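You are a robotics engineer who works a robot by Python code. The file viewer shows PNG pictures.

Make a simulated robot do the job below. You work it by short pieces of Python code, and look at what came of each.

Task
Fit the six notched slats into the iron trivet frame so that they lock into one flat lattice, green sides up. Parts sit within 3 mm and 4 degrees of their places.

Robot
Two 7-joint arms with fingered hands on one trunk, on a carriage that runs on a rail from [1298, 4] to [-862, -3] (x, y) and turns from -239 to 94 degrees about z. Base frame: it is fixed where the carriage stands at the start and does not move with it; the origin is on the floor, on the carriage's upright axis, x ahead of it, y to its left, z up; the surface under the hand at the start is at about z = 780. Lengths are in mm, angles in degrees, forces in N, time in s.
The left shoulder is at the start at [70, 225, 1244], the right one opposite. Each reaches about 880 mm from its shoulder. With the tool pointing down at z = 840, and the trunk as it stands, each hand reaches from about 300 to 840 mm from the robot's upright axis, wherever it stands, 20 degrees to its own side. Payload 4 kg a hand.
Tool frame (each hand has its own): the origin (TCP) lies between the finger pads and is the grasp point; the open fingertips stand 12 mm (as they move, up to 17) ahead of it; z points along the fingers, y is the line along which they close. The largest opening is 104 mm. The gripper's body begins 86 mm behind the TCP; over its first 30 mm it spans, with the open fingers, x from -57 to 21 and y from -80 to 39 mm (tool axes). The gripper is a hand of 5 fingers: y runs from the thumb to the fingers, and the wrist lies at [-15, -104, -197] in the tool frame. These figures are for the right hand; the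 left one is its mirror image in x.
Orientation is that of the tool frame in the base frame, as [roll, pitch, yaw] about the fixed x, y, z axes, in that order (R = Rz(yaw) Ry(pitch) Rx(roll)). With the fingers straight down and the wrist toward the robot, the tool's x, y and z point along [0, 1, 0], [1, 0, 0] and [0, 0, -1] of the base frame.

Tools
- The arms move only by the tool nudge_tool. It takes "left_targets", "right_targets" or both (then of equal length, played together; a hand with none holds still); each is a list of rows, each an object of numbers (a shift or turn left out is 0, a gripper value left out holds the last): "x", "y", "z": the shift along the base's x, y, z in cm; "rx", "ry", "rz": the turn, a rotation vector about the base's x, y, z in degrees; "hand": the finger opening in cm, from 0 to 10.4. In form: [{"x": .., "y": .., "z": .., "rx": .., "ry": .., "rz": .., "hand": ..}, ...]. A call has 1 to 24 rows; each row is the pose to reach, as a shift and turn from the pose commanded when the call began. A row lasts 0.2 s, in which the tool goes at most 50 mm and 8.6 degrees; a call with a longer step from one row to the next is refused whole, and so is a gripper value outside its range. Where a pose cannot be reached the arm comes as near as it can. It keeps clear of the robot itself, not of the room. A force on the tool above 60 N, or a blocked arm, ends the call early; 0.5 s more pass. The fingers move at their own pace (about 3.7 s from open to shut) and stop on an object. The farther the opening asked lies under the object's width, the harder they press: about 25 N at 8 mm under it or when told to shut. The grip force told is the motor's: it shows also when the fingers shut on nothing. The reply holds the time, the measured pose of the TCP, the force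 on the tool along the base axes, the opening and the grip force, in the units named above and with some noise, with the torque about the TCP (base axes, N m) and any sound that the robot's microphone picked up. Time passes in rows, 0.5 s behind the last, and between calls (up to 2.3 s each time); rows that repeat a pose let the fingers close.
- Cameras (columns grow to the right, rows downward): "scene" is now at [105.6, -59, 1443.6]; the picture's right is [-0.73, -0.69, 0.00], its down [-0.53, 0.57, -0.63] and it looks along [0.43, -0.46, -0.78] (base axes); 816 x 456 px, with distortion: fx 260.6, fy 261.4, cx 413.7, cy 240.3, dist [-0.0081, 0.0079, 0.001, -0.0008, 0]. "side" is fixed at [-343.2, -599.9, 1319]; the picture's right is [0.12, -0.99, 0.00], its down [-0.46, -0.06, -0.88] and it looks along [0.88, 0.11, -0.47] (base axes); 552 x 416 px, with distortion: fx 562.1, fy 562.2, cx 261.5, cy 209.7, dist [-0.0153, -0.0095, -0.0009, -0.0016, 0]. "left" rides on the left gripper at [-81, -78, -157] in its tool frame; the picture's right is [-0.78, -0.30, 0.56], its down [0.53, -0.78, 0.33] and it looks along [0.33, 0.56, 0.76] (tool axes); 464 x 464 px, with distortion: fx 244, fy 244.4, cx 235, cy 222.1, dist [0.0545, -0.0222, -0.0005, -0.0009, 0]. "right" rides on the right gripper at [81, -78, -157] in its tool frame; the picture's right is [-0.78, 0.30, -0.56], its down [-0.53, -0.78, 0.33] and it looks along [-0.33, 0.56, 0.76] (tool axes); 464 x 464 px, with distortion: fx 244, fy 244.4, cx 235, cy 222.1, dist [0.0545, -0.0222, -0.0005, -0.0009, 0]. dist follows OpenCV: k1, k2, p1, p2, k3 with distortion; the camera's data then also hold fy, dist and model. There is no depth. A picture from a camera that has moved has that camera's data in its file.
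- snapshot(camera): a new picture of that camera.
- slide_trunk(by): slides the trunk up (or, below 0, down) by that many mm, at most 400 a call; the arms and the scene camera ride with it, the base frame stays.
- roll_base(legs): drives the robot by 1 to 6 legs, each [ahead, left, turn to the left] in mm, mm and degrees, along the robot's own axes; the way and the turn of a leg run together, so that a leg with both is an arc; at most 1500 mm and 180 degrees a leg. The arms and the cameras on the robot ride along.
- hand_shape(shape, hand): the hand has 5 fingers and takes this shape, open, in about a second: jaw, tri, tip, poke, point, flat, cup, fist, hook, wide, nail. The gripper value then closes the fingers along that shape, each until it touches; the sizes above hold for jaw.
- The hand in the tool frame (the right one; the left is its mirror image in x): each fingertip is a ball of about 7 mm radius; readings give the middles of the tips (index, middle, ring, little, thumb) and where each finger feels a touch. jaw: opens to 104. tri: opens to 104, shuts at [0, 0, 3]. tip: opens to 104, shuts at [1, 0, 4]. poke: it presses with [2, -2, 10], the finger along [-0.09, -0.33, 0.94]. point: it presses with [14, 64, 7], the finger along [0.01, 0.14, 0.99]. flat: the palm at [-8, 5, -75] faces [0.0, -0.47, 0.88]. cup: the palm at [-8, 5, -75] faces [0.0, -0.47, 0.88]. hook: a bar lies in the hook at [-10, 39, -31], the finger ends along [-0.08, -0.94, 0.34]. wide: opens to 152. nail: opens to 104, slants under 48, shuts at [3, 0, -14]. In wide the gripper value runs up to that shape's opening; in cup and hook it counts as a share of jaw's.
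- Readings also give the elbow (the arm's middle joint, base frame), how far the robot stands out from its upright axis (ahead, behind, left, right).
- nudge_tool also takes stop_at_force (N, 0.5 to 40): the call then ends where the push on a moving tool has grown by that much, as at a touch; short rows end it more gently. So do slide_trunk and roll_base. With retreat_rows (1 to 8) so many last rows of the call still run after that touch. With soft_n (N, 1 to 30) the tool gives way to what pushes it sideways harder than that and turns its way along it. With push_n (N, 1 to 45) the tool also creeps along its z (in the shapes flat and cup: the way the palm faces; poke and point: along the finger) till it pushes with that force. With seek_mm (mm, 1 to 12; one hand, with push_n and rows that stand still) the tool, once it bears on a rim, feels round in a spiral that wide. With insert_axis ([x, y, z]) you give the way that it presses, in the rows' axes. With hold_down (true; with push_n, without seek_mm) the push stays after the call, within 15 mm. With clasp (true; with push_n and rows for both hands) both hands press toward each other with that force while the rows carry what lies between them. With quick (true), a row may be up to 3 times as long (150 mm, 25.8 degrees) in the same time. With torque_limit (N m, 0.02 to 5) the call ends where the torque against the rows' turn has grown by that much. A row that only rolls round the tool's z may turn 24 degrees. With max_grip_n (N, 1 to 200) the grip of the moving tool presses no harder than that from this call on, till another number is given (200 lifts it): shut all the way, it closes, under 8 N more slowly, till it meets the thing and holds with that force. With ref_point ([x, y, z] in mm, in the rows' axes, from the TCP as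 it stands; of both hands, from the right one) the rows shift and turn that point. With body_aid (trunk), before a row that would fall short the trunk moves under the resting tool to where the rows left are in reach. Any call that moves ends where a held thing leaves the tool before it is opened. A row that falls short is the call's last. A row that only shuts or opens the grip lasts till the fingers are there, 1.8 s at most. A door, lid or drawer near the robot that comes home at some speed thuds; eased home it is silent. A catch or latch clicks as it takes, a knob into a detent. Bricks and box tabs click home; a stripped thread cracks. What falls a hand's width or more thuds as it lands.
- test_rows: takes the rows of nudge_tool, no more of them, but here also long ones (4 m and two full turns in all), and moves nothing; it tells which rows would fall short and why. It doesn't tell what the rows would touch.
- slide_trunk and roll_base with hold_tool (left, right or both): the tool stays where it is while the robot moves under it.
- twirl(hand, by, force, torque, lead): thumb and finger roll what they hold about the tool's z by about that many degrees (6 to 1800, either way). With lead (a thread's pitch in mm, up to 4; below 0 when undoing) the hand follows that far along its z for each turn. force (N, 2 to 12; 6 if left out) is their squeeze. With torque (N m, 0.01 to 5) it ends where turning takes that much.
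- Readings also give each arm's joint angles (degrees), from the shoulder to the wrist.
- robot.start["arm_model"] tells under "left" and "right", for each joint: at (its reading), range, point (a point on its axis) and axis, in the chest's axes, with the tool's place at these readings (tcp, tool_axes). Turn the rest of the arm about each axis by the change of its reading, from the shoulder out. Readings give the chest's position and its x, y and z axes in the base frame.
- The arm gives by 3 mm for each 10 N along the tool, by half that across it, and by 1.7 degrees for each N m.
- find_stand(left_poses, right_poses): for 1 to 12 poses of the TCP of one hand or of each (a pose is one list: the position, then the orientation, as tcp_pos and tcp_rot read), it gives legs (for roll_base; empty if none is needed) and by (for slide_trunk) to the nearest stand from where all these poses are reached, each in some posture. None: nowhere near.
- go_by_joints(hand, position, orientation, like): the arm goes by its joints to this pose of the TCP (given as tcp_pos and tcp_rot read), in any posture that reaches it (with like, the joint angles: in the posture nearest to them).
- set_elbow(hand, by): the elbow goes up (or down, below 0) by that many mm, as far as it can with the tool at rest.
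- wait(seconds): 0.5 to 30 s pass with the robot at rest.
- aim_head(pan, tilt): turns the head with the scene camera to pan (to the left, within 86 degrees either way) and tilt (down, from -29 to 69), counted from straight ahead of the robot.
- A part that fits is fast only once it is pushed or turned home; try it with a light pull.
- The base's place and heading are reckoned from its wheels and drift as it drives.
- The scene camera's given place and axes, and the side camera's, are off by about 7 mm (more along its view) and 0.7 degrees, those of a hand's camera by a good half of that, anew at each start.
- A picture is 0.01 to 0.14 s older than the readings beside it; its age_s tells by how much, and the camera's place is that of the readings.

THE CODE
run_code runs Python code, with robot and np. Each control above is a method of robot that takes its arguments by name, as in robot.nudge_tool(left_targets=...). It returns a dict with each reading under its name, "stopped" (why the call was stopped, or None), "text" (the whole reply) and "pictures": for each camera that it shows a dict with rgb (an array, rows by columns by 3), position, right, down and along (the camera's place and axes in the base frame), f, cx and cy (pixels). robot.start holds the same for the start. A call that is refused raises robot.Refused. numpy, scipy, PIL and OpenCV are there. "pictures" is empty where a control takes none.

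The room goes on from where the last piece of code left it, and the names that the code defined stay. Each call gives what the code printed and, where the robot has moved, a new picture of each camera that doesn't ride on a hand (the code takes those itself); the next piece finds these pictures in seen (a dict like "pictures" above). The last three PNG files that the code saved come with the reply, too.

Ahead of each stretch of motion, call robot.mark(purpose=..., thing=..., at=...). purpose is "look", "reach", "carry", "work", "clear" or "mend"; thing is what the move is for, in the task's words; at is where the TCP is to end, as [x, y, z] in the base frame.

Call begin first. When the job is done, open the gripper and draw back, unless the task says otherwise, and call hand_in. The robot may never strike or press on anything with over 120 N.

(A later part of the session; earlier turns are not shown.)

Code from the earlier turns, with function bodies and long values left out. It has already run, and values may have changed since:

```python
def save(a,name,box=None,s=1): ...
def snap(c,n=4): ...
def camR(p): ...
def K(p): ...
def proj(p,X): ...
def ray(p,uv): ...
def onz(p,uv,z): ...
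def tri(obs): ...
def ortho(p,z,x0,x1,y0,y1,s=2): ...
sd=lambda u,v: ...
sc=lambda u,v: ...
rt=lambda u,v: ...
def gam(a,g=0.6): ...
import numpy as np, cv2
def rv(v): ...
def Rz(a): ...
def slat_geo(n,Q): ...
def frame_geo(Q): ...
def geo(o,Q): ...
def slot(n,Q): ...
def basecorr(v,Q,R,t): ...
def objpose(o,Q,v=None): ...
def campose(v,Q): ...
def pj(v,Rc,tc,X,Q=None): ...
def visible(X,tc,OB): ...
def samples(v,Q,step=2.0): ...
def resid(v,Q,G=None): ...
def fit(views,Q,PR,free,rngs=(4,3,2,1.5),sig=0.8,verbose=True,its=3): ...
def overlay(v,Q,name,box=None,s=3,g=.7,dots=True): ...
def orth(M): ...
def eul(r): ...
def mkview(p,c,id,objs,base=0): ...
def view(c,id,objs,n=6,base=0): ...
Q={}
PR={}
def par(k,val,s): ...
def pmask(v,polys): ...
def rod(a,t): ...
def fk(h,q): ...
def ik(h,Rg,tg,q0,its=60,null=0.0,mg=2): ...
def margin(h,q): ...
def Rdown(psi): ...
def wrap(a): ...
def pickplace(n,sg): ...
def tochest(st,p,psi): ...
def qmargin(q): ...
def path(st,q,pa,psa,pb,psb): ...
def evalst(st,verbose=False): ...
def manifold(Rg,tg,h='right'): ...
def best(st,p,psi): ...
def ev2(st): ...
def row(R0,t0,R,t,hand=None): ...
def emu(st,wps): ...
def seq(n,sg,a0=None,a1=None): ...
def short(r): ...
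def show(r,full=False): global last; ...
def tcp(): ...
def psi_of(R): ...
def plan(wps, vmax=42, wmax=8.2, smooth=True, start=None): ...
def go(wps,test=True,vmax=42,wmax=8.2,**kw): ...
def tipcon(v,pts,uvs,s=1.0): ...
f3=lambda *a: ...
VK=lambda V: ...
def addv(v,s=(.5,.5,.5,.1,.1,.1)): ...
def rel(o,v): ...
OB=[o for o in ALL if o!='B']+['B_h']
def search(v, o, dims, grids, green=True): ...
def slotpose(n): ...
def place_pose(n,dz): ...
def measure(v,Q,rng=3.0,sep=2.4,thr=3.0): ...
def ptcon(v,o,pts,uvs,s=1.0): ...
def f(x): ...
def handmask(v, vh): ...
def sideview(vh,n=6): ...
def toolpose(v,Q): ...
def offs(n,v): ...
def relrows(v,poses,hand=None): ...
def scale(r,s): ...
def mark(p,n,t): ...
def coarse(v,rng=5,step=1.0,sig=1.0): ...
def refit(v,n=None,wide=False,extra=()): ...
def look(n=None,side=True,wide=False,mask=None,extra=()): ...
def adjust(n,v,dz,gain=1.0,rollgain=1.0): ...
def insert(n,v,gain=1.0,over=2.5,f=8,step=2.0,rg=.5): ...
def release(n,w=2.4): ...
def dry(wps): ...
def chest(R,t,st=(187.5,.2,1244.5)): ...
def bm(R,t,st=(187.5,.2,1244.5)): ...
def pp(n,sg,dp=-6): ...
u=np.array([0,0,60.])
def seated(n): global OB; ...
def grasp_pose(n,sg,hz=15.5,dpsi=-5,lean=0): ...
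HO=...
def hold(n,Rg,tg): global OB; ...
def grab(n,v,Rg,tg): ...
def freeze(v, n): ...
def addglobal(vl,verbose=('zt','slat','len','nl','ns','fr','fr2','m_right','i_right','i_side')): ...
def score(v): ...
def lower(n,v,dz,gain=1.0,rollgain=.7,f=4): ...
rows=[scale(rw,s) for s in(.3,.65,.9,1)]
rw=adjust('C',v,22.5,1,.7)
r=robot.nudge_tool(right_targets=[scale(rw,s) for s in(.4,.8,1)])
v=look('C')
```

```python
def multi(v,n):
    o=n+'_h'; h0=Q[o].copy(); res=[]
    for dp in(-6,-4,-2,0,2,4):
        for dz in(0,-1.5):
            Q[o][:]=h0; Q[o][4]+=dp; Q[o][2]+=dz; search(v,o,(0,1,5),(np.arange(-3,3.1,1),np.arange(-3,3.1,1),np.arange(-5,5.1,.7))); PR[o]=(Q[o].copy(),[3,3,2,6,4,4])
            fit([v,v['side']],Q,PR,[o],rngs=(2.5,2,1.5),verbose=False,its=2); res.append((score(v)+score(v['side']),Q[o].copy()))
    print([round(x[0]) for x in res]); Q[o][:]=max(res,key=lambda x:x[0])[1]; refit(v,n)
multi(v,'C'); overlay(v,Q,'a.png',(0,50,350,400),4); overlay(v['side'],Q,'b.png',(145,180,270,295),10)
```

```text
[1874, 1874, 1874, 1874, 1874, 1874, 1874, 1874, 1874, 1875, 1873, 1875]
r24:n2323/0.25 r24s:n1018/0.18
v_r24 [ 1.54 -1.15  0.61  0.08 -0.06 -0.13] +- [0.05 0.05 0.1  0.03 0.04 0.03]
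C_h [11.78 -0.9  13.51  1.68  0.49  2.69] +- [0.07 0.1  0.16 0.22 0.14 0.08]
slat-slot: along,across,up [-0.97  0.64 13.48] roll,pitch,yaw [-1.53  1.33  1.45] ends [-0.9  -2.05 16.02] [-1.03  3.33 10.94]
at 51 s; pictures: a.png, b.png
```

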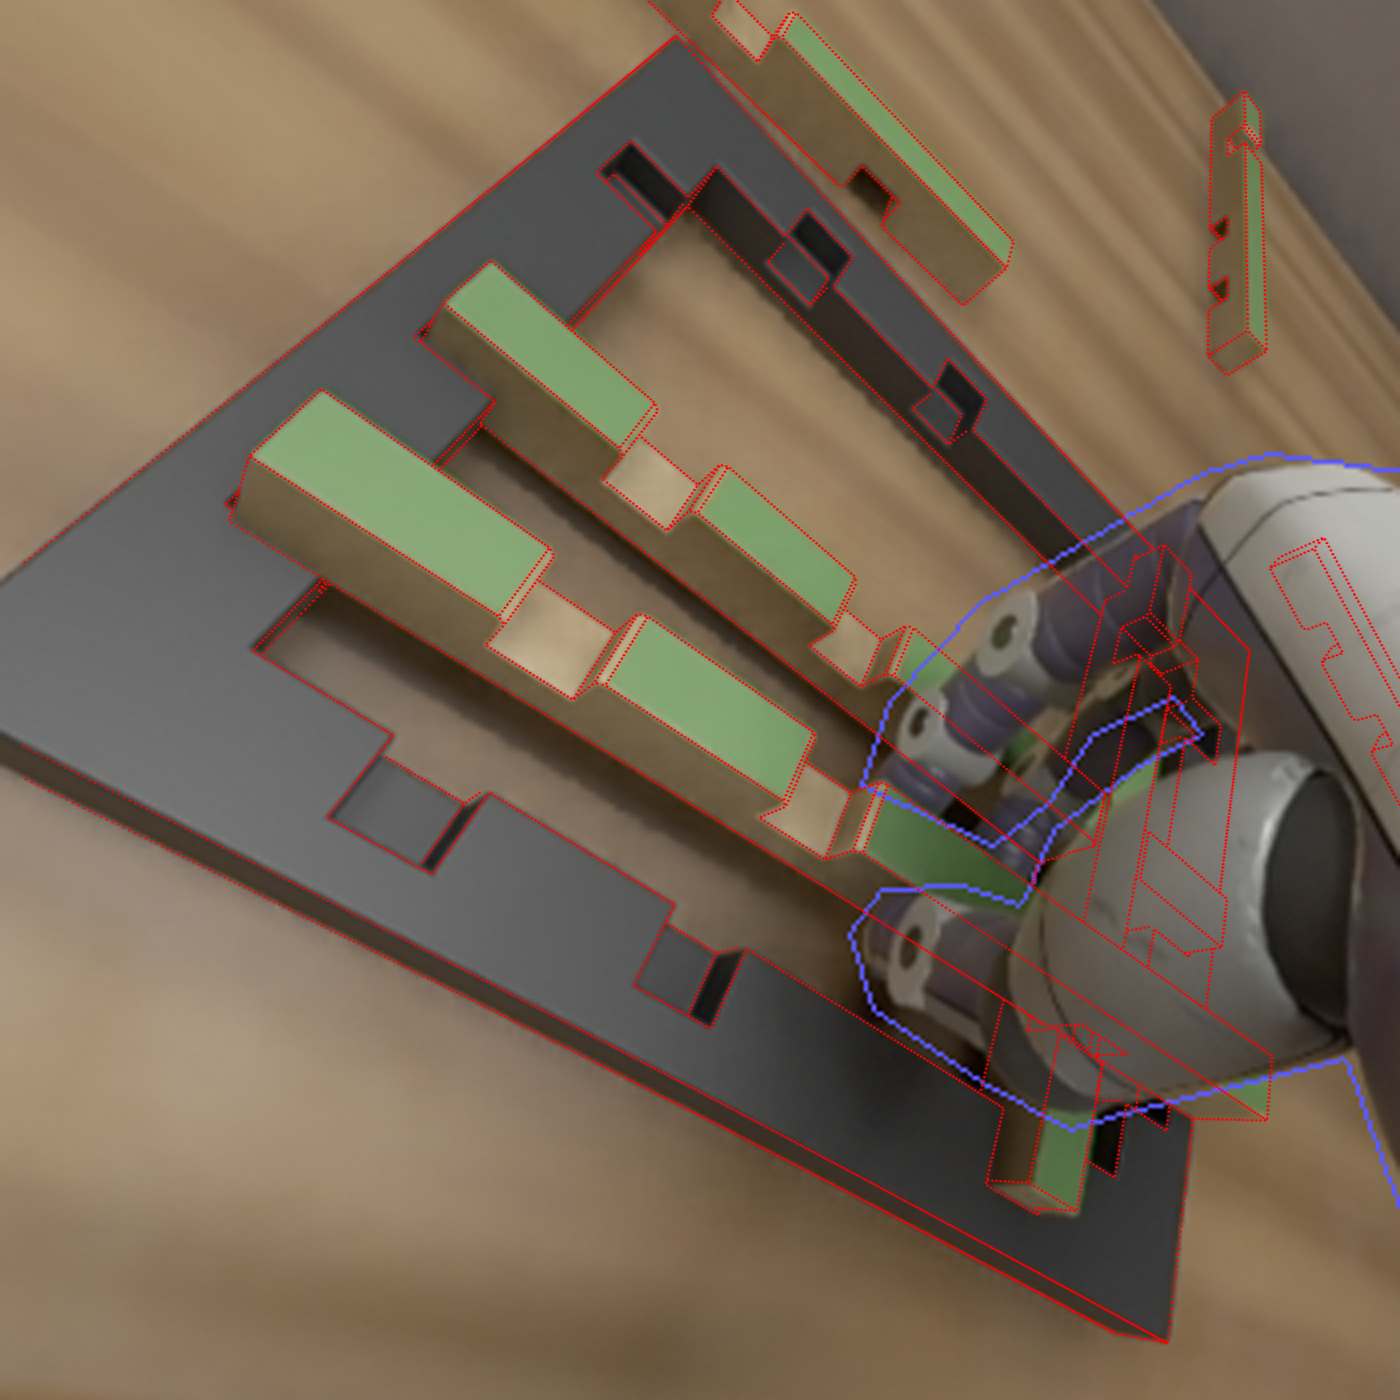

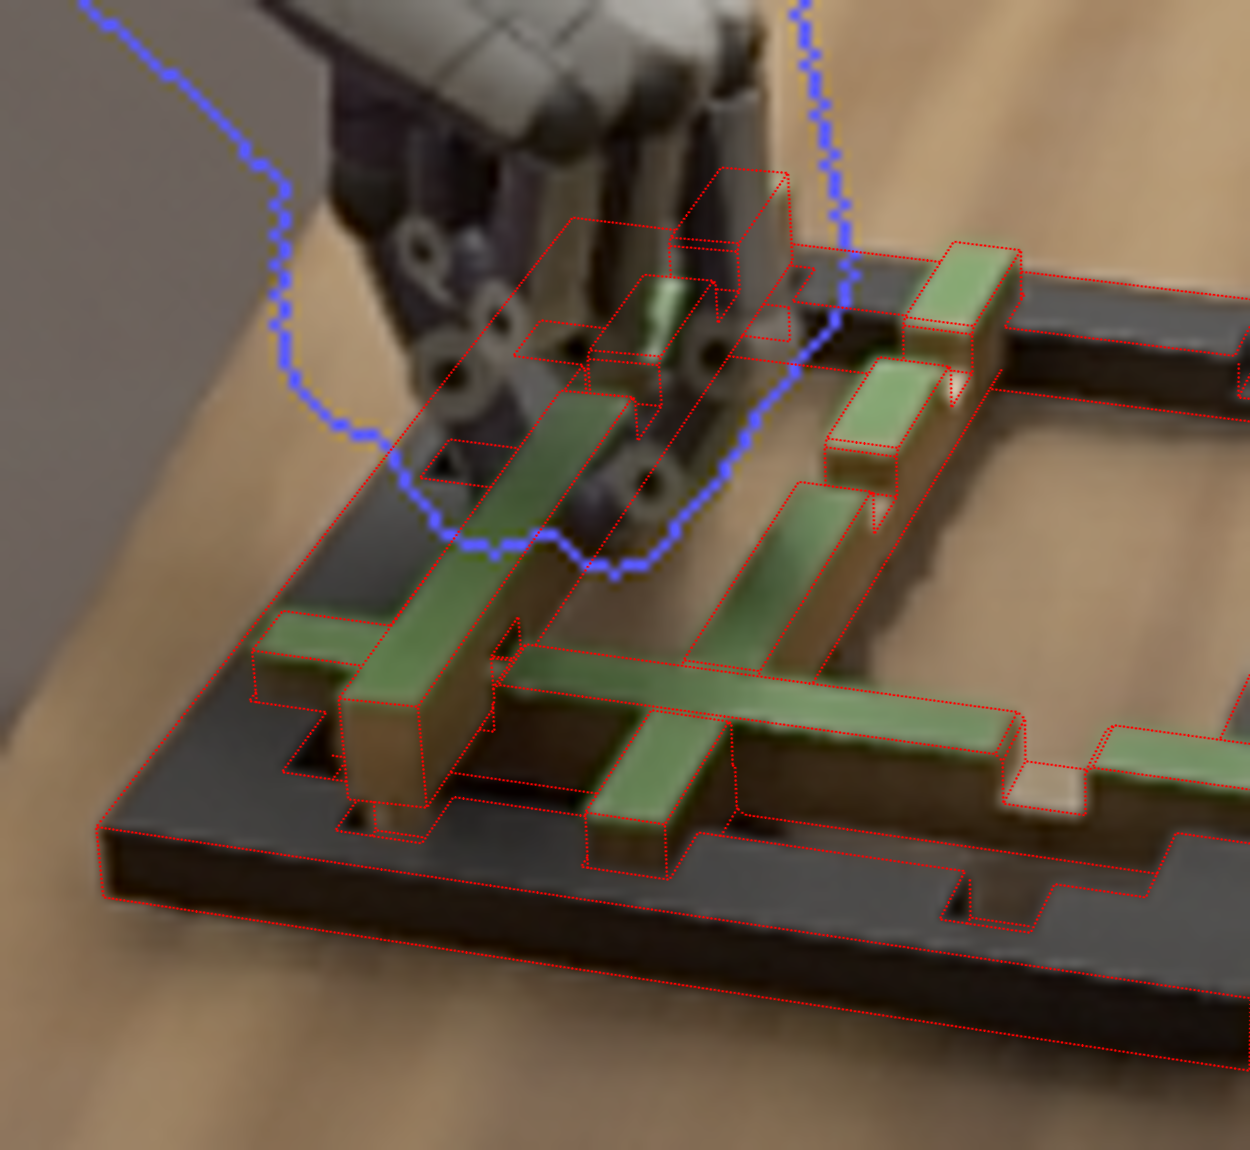

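```python
_look=look
def look2(n):
    import io,contextlib
    with contextlib.redirect_stdout(io.StringIO()): v=_look(n,wide=True)
    o=n+'_h'; h0=Q[o].copy(); res=[]
    for dp in(-3,0,3):
        Q[o][:]=h0; Q[o][4]+=dp; search(v,o,(0,1,5),(np.arange(-3,3.1,1),np.arange(-3,3.1,1),np.arange(-5,5.1,.7))); PR[o]=(Q[o].copy(),[3,3,2,6,4,4])
        fit([v,v['side']],Q,PR,[o],rngs=(2.5,2,1.5),verbose=False,its=2); res.append((score(v)+score(v['side']),Q[o].copy()))
    Q[o][:]=max(res,key=lambda x:x[0])[1]; refit(v,n); print('   true tool',toolpose(v,Q)[1]); return v
rw=adjust('C',v,11.5,.9,.7)
r=robot.nudge_tool(right_targets=[scale(rw,.7),rw]); show(r)
v=look2('C')
```

```text
slat-slot: along,across,up [-0.97  0.64 13.48] roll,pitch,yaw [-1.53  1.33  1.45] ends [-0.9  -2.05 16.02] [-1.03  3.33 10.94]
  cmd {'x': 0.047, 'y': -0.068, 'z': -0.22, 'rx': 0.916, 'ry': -1.328, 'rz': -1.298}
stopped: None time_s=52.0 tcp_pos=[521.4, -382.6, 817.4] tcp_rot=[177.7, 6.2, -7.4] contact_force=[0.3, 0.9, 1.2] torque=[0.01, 0.02, -0.01] grip_width=5.5 grip_force=25.1 joint angles=[61.4, 64.1, -103.0, 119.0, 50.5, -102.9, 160.3]
    {'right_fingertips': [[8.9, 10.4, 4.0], [-5.4, 11.5, 4.2], [-24.7, -3.7, -65.9], [-36.5, -4.4, -70.9], [-2.4, -11.6, 3.8]], 'right_touch': [[8.5, 5.5, 3.4], [-5.3, 6.8, 4.2], None, None, [-0.9, -7.3, 3.0]], "right joints allow a turn about the tool's z of": [20.0, -110.0]}
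r25:n2368/0.22 r25s:n1019/0.16
v_r25 [ 0.83 -1.34  0.33 -0.06 -0.08  0.01] +- [0.05 0.05 0.09 0.03 0.03 0.02]
C_h [11.85 -2.22 13.51  2.07  0.27 -3.62] +- [0.07 0.09 0.18 0.22 0.18 0.09]
slat-slot: along,across,up [-1.28  2.66 12.63] roll,pitch,yaw [0.34 0.86 6.38] ends [-0.6  -9.32 14.21] [-1.95 14.63 11.06]
   true tool [ 522.04 -382.94  817.45]
at 52 s; pictures: scene, side
```

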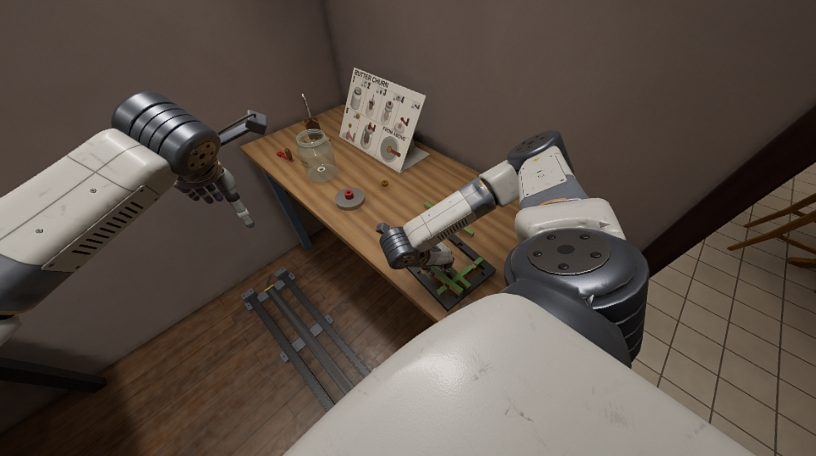

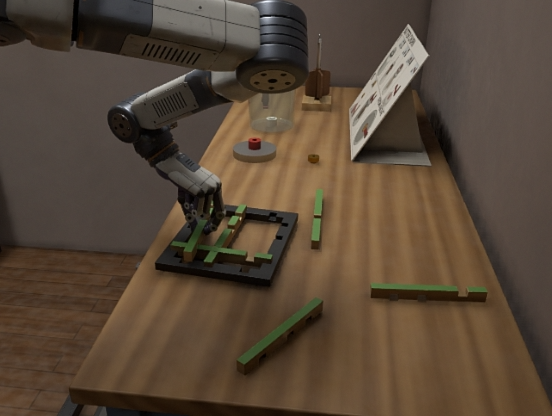

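```python
overlay(v,Q,'a.png',(0,50,350,400),3)
r=robot.nudge_tool(right_targets=[{'hand':0.0}],max_grip_n=12); show(r)
v=look2('C'); overlay(v,Q,'b.png',(0,50,350,400),3); overlay(v['side'],Q,'c.png',(145,180,300,295),8)
```

```text
stopped: None time_s=52.7 tcp_pos=[521.6, -383.5, 816.2] tcp_rot=[177.9, 6.0, -7.2] contact_force=[1.7, -0.5, 0.1] torque=[-0.02, -0.02, 0.03] grip_width=7.0 grip_force=13.5 joint angles=[61.4, 64.1, -103.0, 118.9, 50.4, -102.9, 160.3]
    {'right_mean force': [0.24, 0.02, 0.65], 'right_fingertips': [[7.8, 9.4, 4.7], [-7.7, 11.4, 3.5], [-24.7, -3.7, -65.9], [-36.5, -4.4, -70.9], [-2.7, -13.1, 3.3]], 'right_touch': [[8.1, 5.0, 4.6], [-8.1, 6.3, 3.5], None, None, [-1.5, -8.2, 2.8]], "right joints allow a turn about the tool's z of": [20.0, -110.0]}
r26:n2360/0.19 r26s:n1019/0.18
v_r26 [ 0.21 -0.12  1.16 -0.02 -0.12 -0.06] +- [0.05 0.05 0.1  0.03 0.03 0.02]
C_h [11.76 -1.22 13.75 -0.68  1.26  1.5 ] +- [0.07 0.1  0.18 0.22 0.17 0.09]
slat-slot: along,across,up [-0.89  1.22 11.82] roll,pitch,yaw [-2.92 -0.14  1.67] ends [-0.84 -1.92 11.64] [-0.93  4.36 12.01]
   true tool [ 522.48 -383.45  816.83]
at 53 s; pictures: scene, side, a.png, b.png, c.png
```

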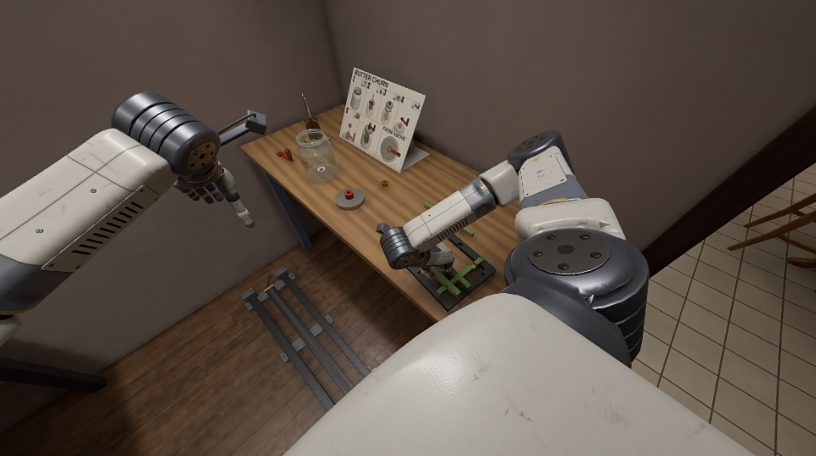

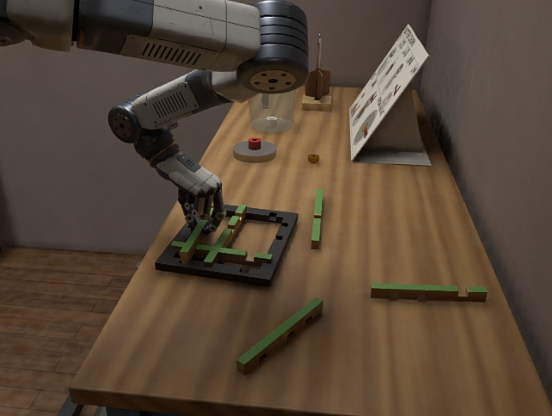

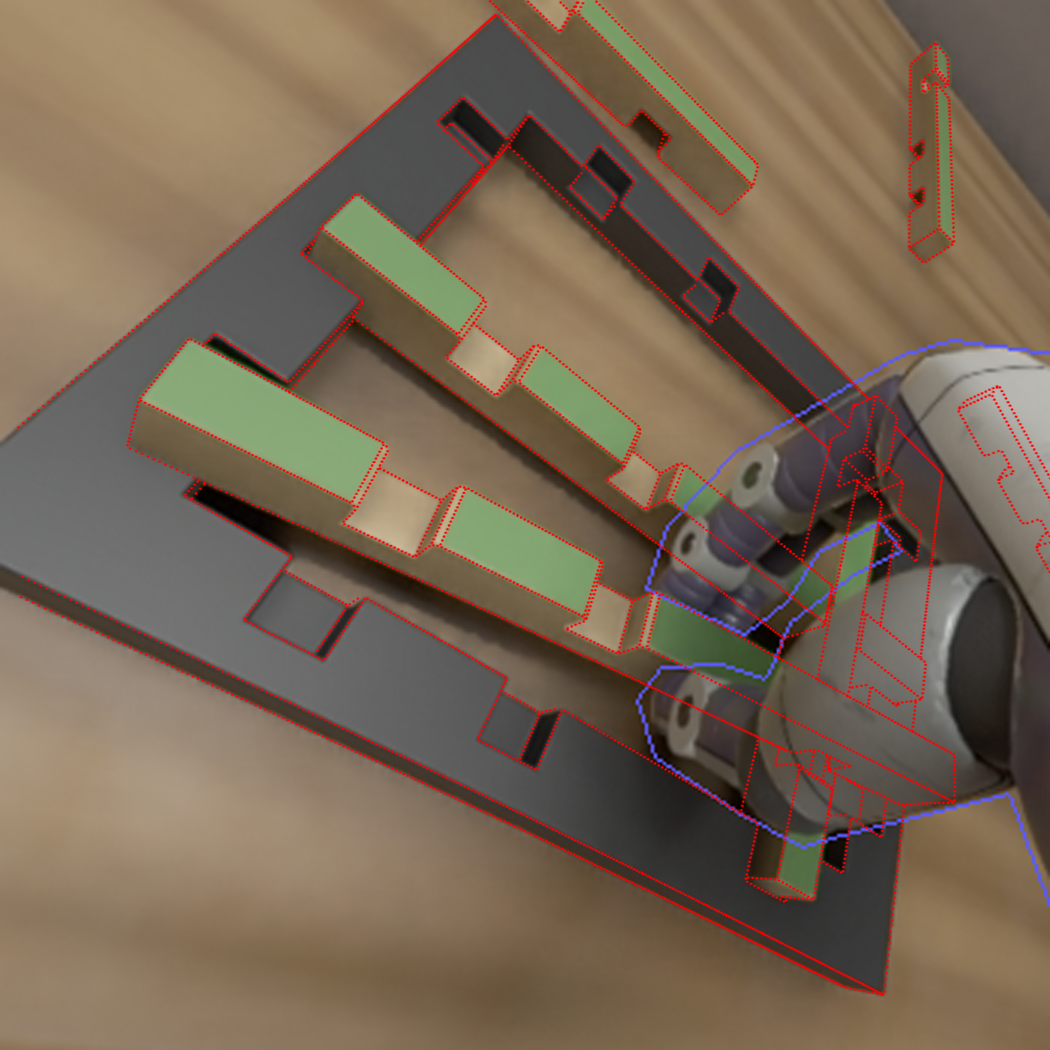

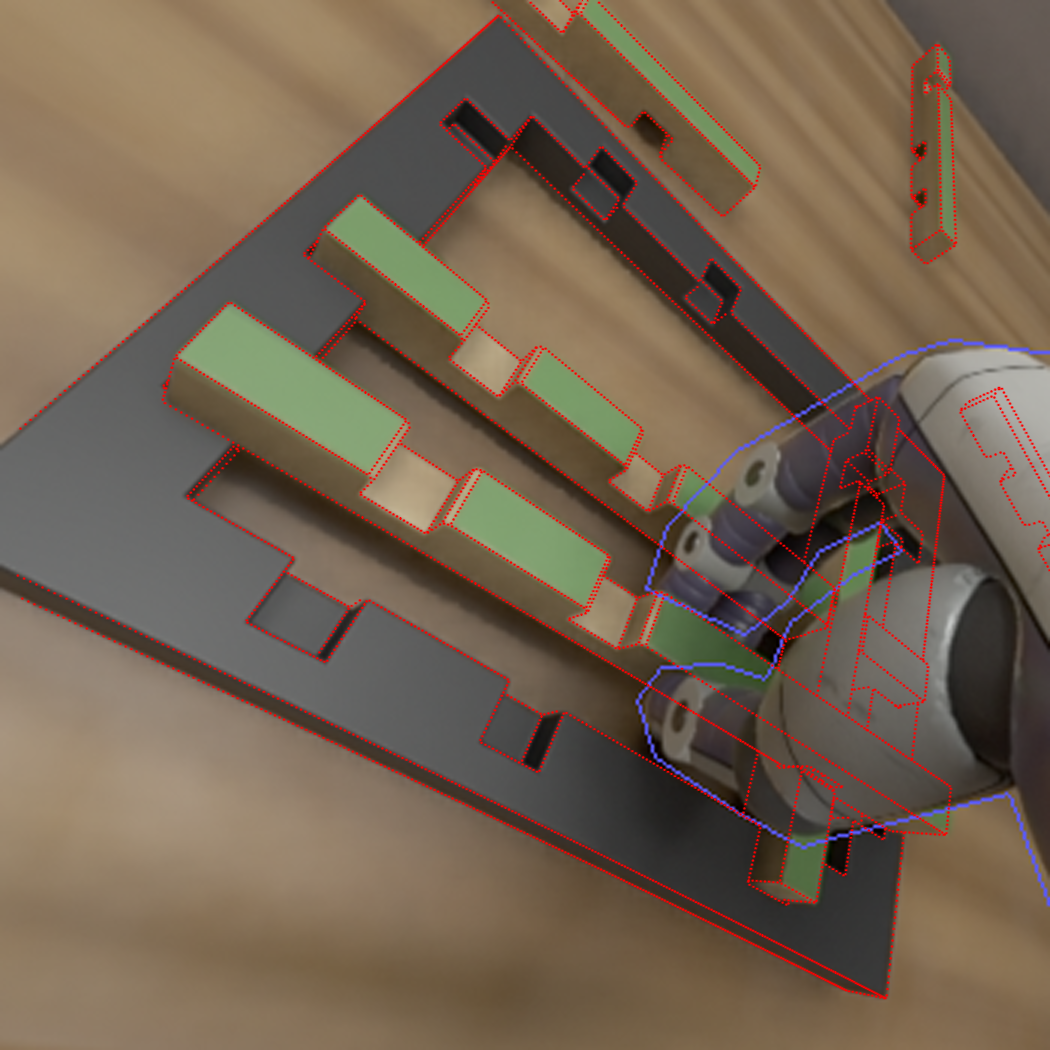

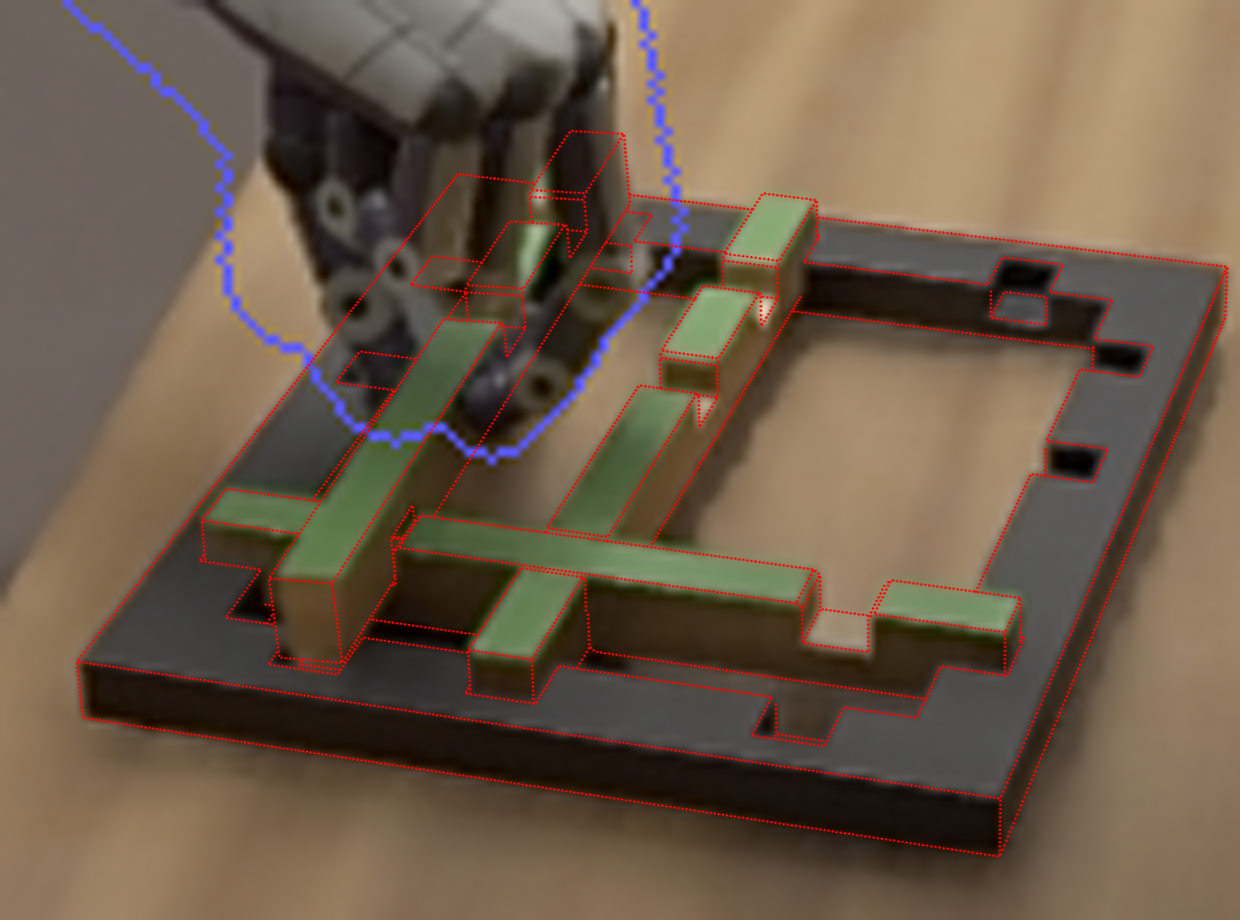

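```python
rw=adjust('C',v,10.3,.9,.6)
r=robot.nudge_tool(right_targets=[scale(rw,.6),rw]); show(r)
v=look2('C')
```

```text
slat-slot: along,across,up [-0.89  1.22 11.82] roll,pitch,yaw [-2.92 -0.14  1.67] ends [-0.84 -1.92 11.64] [-0.93  4.36 12.01]
  cmd {'x': 0.064, 'y': -0.138, 'z': -0.153, 'rx': 1.752, 'ry': -0.103, 'rz': -1.501}
stopped: None time_s=53.7 tcp_pos=[521.2, -385.3, 815.3] tcp_rot=[179.9, 6.2, -8.5] contact_force=[0.4, 0.9, -0.6] torque=[-0.04, 0.0, 0.02] grip_width=7.5 grip_force=11.9 joint angles=[61.1, 65.4, -102.2, 118.7, 51.5, -100.7, 159.9]
    {'right_fingertips': [[9.1, 10.3, 4.5], [-9.3, 11.0, 4.0], [-24.7, -3.7, -65.9], [-36.5, -4.4, -70.9], [-0.2, -13.8, 1.9]], 'right_touch': [[8.9, 5.5, 4.3], [-9.4, 6.5, 4.0], None, None, [-0.3, -7.3, 2.6]], "right joints allow a turn about the tool's z of": [20.0, -110.0]}
r27:n2399/0.21 r27s:n1008/0.16
v_r27 [ 0.53 -1.36  1.38  0.01 -0.12 -0.07] +- [0.05 0.05 0.09 0.03 0.04 0.02]
C_h [12.2  -1.51 13.86  0.52 -0.    1.6 ] +- [0.06 0.09 0.17 0.22 0.14 0.08]
slat-slot: along,across,up [-0.56  0.32 10.16] roll,pitch,yaw [ 0.34  1.06 -0.11] ends [-0.54  0.52 12.15] [-0.57  0.13  8.17]
   true tool [ 522.18 -384.85  815.3 ]
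at 54 s; pictures: scene, side
```

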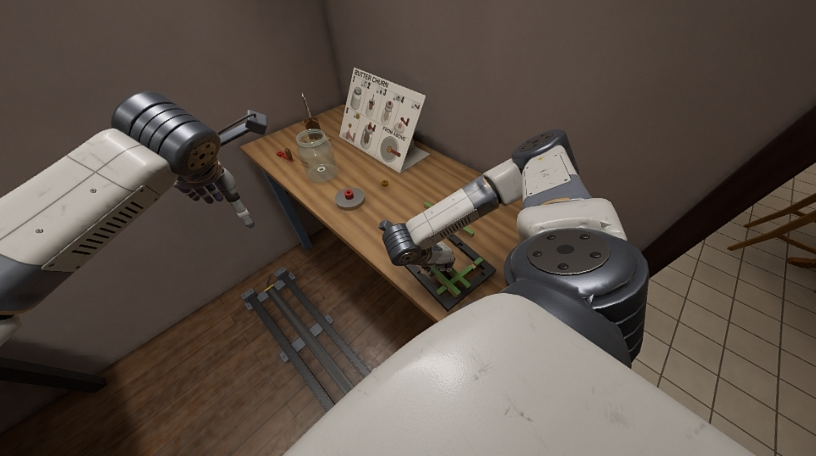

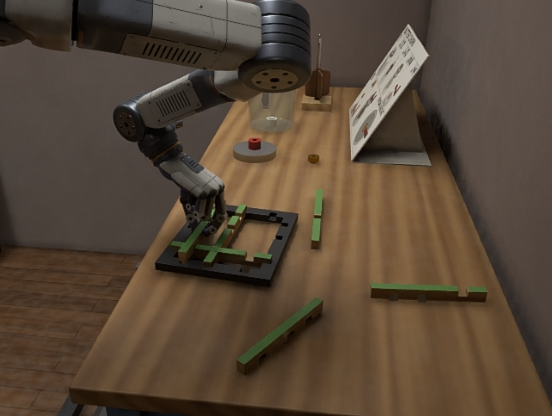

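```python
insert('C',v,gain=.7,rg=.3,over=3,f=10); v=look2('C'); overlay(v,Q,'a.png',(0,30,350,400),3.5); overlay(v['side'],Q,'b.png',(145,170,330,295),8,dots=False)
```

```text
slat-slot: along,across,up [-0.56  0.32 10.16] roll,pitch,yaw [ 0.34  1.06 -0.11] ends [-0.54  0.52 12.15] [-0.57  0.13  8.17]
stopped: None time_s=55.8 tcp_pos=[523.9, -384.5, 804.0] tcp_rot=[179.7, 6.1, -8.6] contact_force=[-0.1, 0.6, 5.1] torque=[-0.01, -0.01, 0.02] grip_width=8.1 grip_force=11.7 joint angles=[59.9, 64.5, -102.5, 117.1, 50.6, -99.6, 160.2]
    {'right_fingertips': [[9.1, 10.3, 4.5], [-9.3, 11.0, 4.0], [-24.7, -3.7, -65.9], [-36.5, -4.4, -70.9], [-0.2, -13.8, 1.9]], 'right_touch': [[9.5, 6.0, 3.0], [-9.5, 6.6, 4.0], None, None, [0.5, -7.6, 3.3]], "right joints allow a turn about the tool's z of": [20.0, -110.0]}
r28:n2394/0.22 r28s:n1004/0.17
v_r28 [ 0.84 -1.24 -0.06 -0.04 -0.09 -0.01] +- [0.04 0.05 0.08 0.02 0.04 0.02]
C_h [12.29 -1.33 13.12 -0.21  1.17  1.65] +- [0.07 0.1  0.17 0.23 0.15 0.08]
slat-slot: along,across,up [0.16 0.22 0.32] roll,pitch,yaw [-0.54 -0.25 -0.09] ends [ 0.16  0.38 -0.16] [0.16 0.05 0.79]
   true tool [ 522.69 -384.81  804.69]
at 56 s; pictures: scene, side, a.png, b.png
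```

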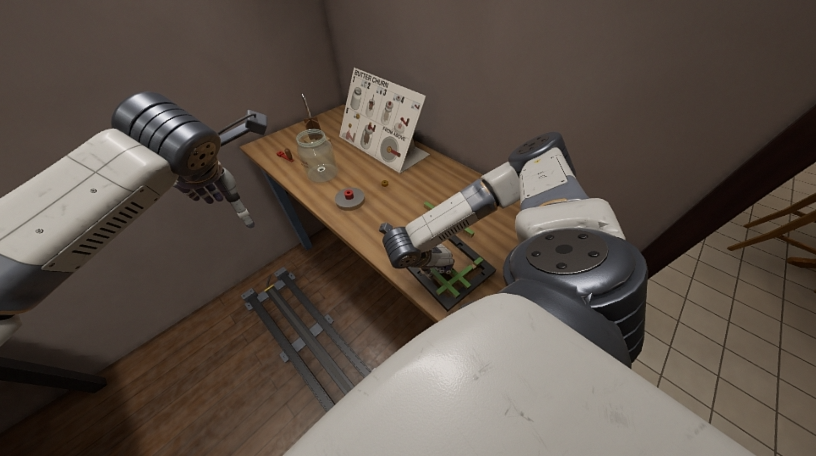

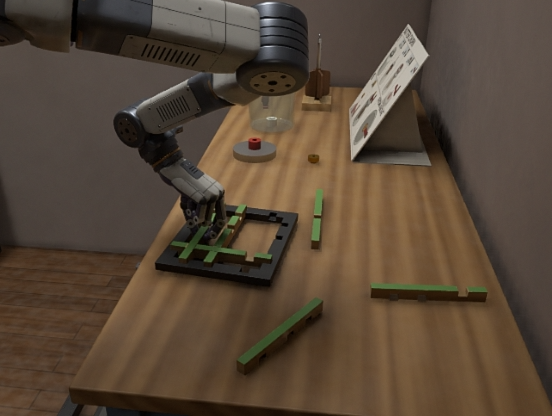

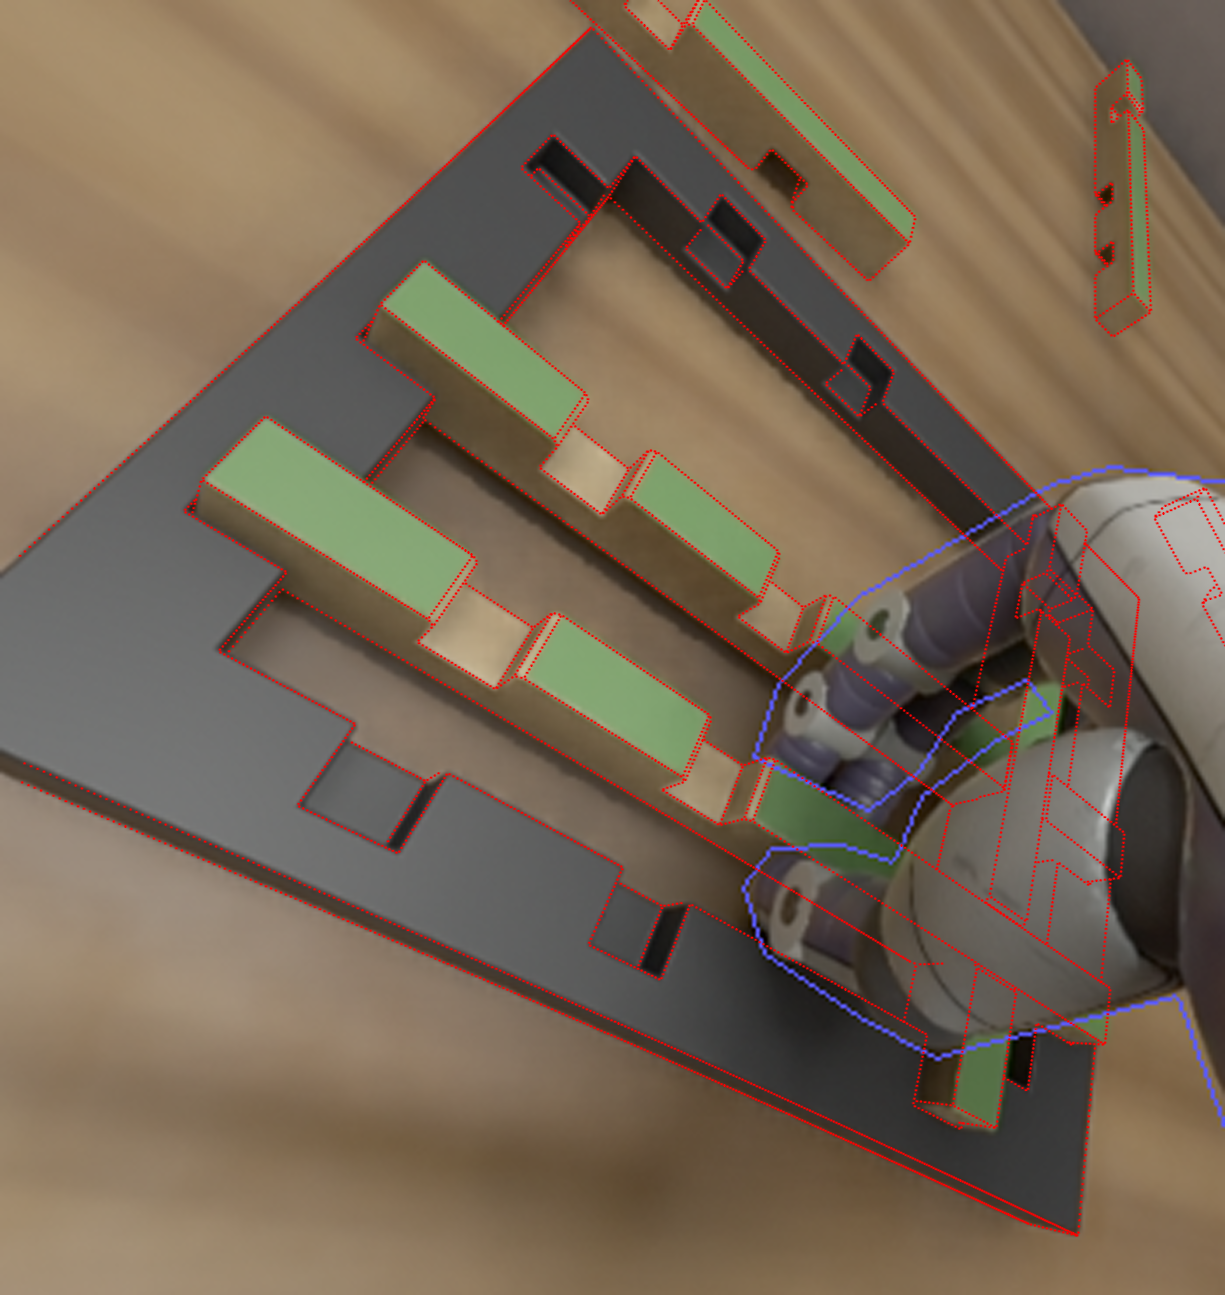

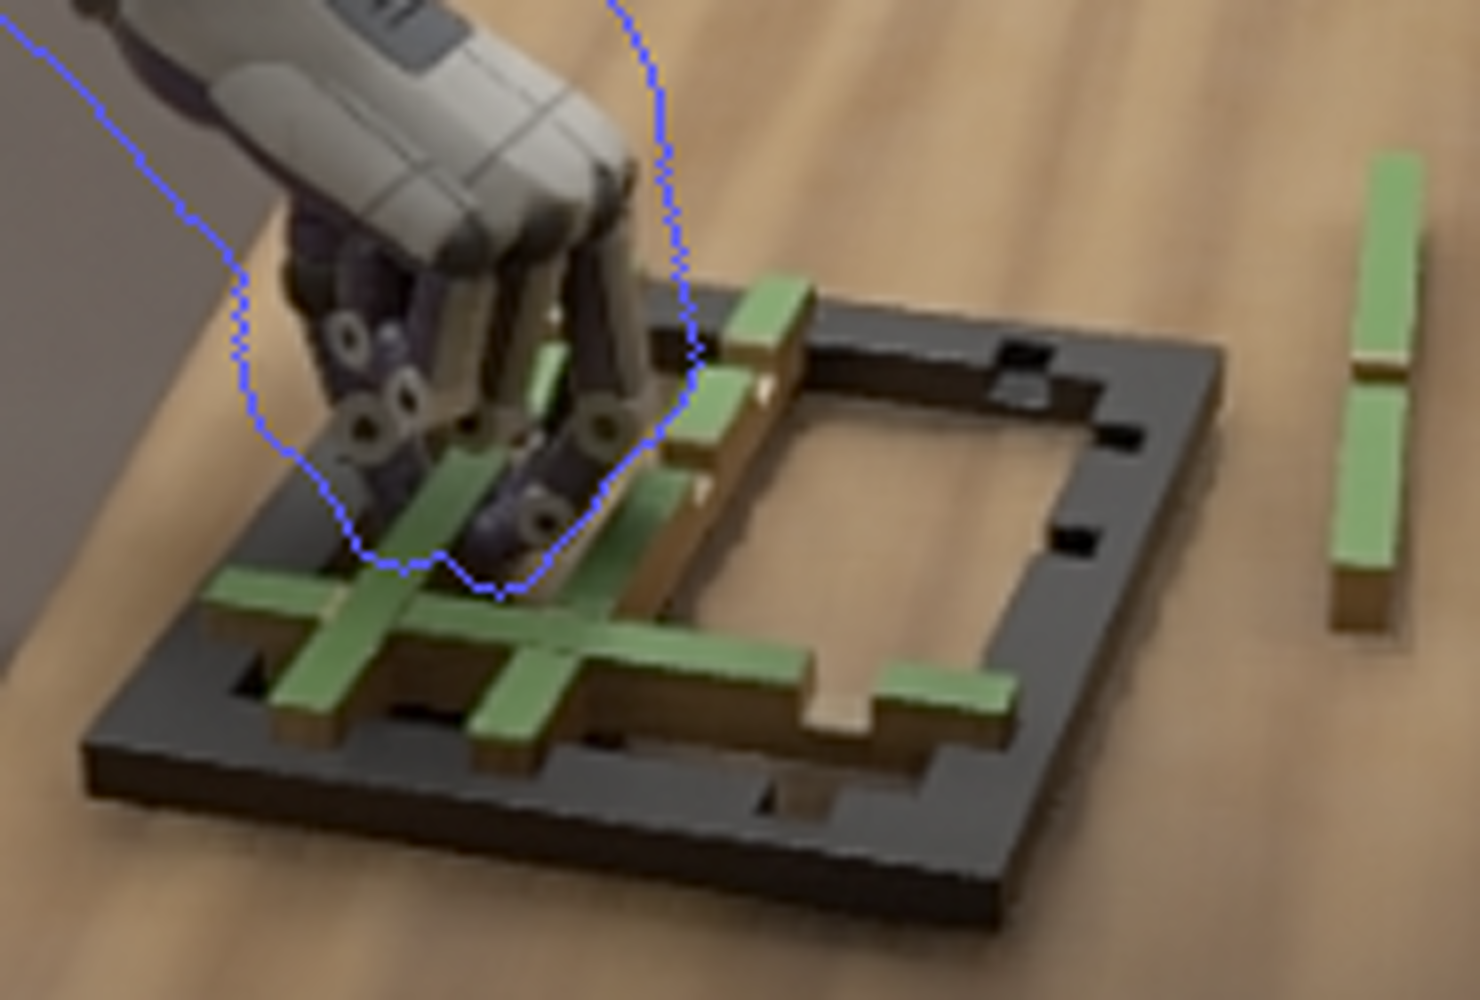

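```python
Rg,tg=grasp_pose('D',-1,15.5,-2,0); R0,t0=tcp()
wps=[(R0,t0+[0,0,20],None),(R0,t0+[0,0,50],3.4),(Rg,tg+[0,0,65],3.4),(Rg,tg+[0,0,18],3.4)]
(Ra,ta),(Rb,tb)=pp('D',-1,-2)
d_=dry(wps+[(Rg,tg-[0,0,3],None),(Rg,tg+u,None),(Rb,tb+u,None),(Rb,tb,None)]); print(d_)
if d_[1]=='ok':
    vC=v; release('C',1.9); mark('reach','D',tg)
    r=go(wps)
    w=dict(vC); w['objs']=list(OB); addglobal([w],verbose=('nl','ns'))
    v=look(None,mask=HO); overlay(v,Q,'a.png',None,2.5); overlay(v['side'],Q,'b.png',(145,170,330,295),7)
```

```text
(28, 'ok')
stopped: None time_s=58.0 tcp_pos=[522.5, -385.0, 804.9] tcp_rot=[179.7, 6.2, -8.7] contact_force=[0.2, -1.2, 0.6] torque=[-0.11, 0.05, 0.0] grip_width=18.8 grip_force=0.1 joint angles=[60.0, 64.5, -102.4, 117.2, 50.7, -99.9, 160.2]
    {'right_mean force': [0.19, -0.04, 0.83], 'right_fingertips': [[8.5, 15.9, 3.5], [-8.9, 14.0, 3.0], [-24.7, -3.7, -65.9], [-36.5, -4.4, -70.9], [0.5, -16.1, 2.4]], 'right_touch': [None, [-9.0, 37.5, -4.2], None, None, [2.6, -23.3, 5.1]], "right joints allow a turn about the tool's z of": [20.0, -110.0]}
stopped: None time_s=61.9 tcp_pos=[407.4, -793.8, 814.4] tcp_rot=[179.9, -0.2, 92.0] contact_force=[-0.3, 0.7, 0.0] torque=[0.02, -0.02, 0.03] grip_width=32.1 grip_force=0.0 joint angles=[49.8, 86.1, -136.9, 39.2, 42.5, 56.0, 64.4]
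    {'right_fingertips': [[8.7, 23.7, 3.8], [-9.4, 23.9, 4.6], [-24.7, -7.4, -54.9], [-35.6, -7.7, -61.7], [0.8, -24.8, 3.7]], "right joints allow a turn about the tool's z of": [180.0, -10.0]}
   pose err [-0.75 -1.12  0.66] [ 0.19 -0.04  0.23]
s0:n1440/0.13 c0:n309/0.08 r0:n952/0.13 r1:n1043/0.14 r2:n758/0.16 r3:n691/0.21 r12:n1745/0.22 r13:n441/0.15 r15:n1844/0.21 r15s:n1141/0.15 r17:n1904/0.20 r18:n884/0.17 r20:n2156/0.22 r20s:n1026/0.17 r28:n2390/0.21
nl [-66.09  16.    66.04] +- [0.13 0.07 0.13]
ns [-52.89   9.2   52.85] +- [0.12 0.08 0.11]
B_in [-0.13 -0.09 -0.08  0.19  0.04 -0.04] +- [0.06 0.09 0.1  0.18 0.05 0.03]
E_in [-0.18  0.11 -0.16 -0.08  0.02  0.04] +- [0.09 0.1  0.13 0.25 0.08 0.06]
C_in [ 0.07  0.06  0.06 -0.44 -0.06 -0.09] +- [0.07 0.1  0.15 0.22 0.08 0.06]
r29:n419/0.22 r29s:n1109/0.17
v_r29 [-0.74  0.09  0.59 -0.04  0.09  0.03] +- [0.21 0.16 0.57 0.12 0.15 0.04]
at 62 s; pictures: scene, side, a.png, b.png
```

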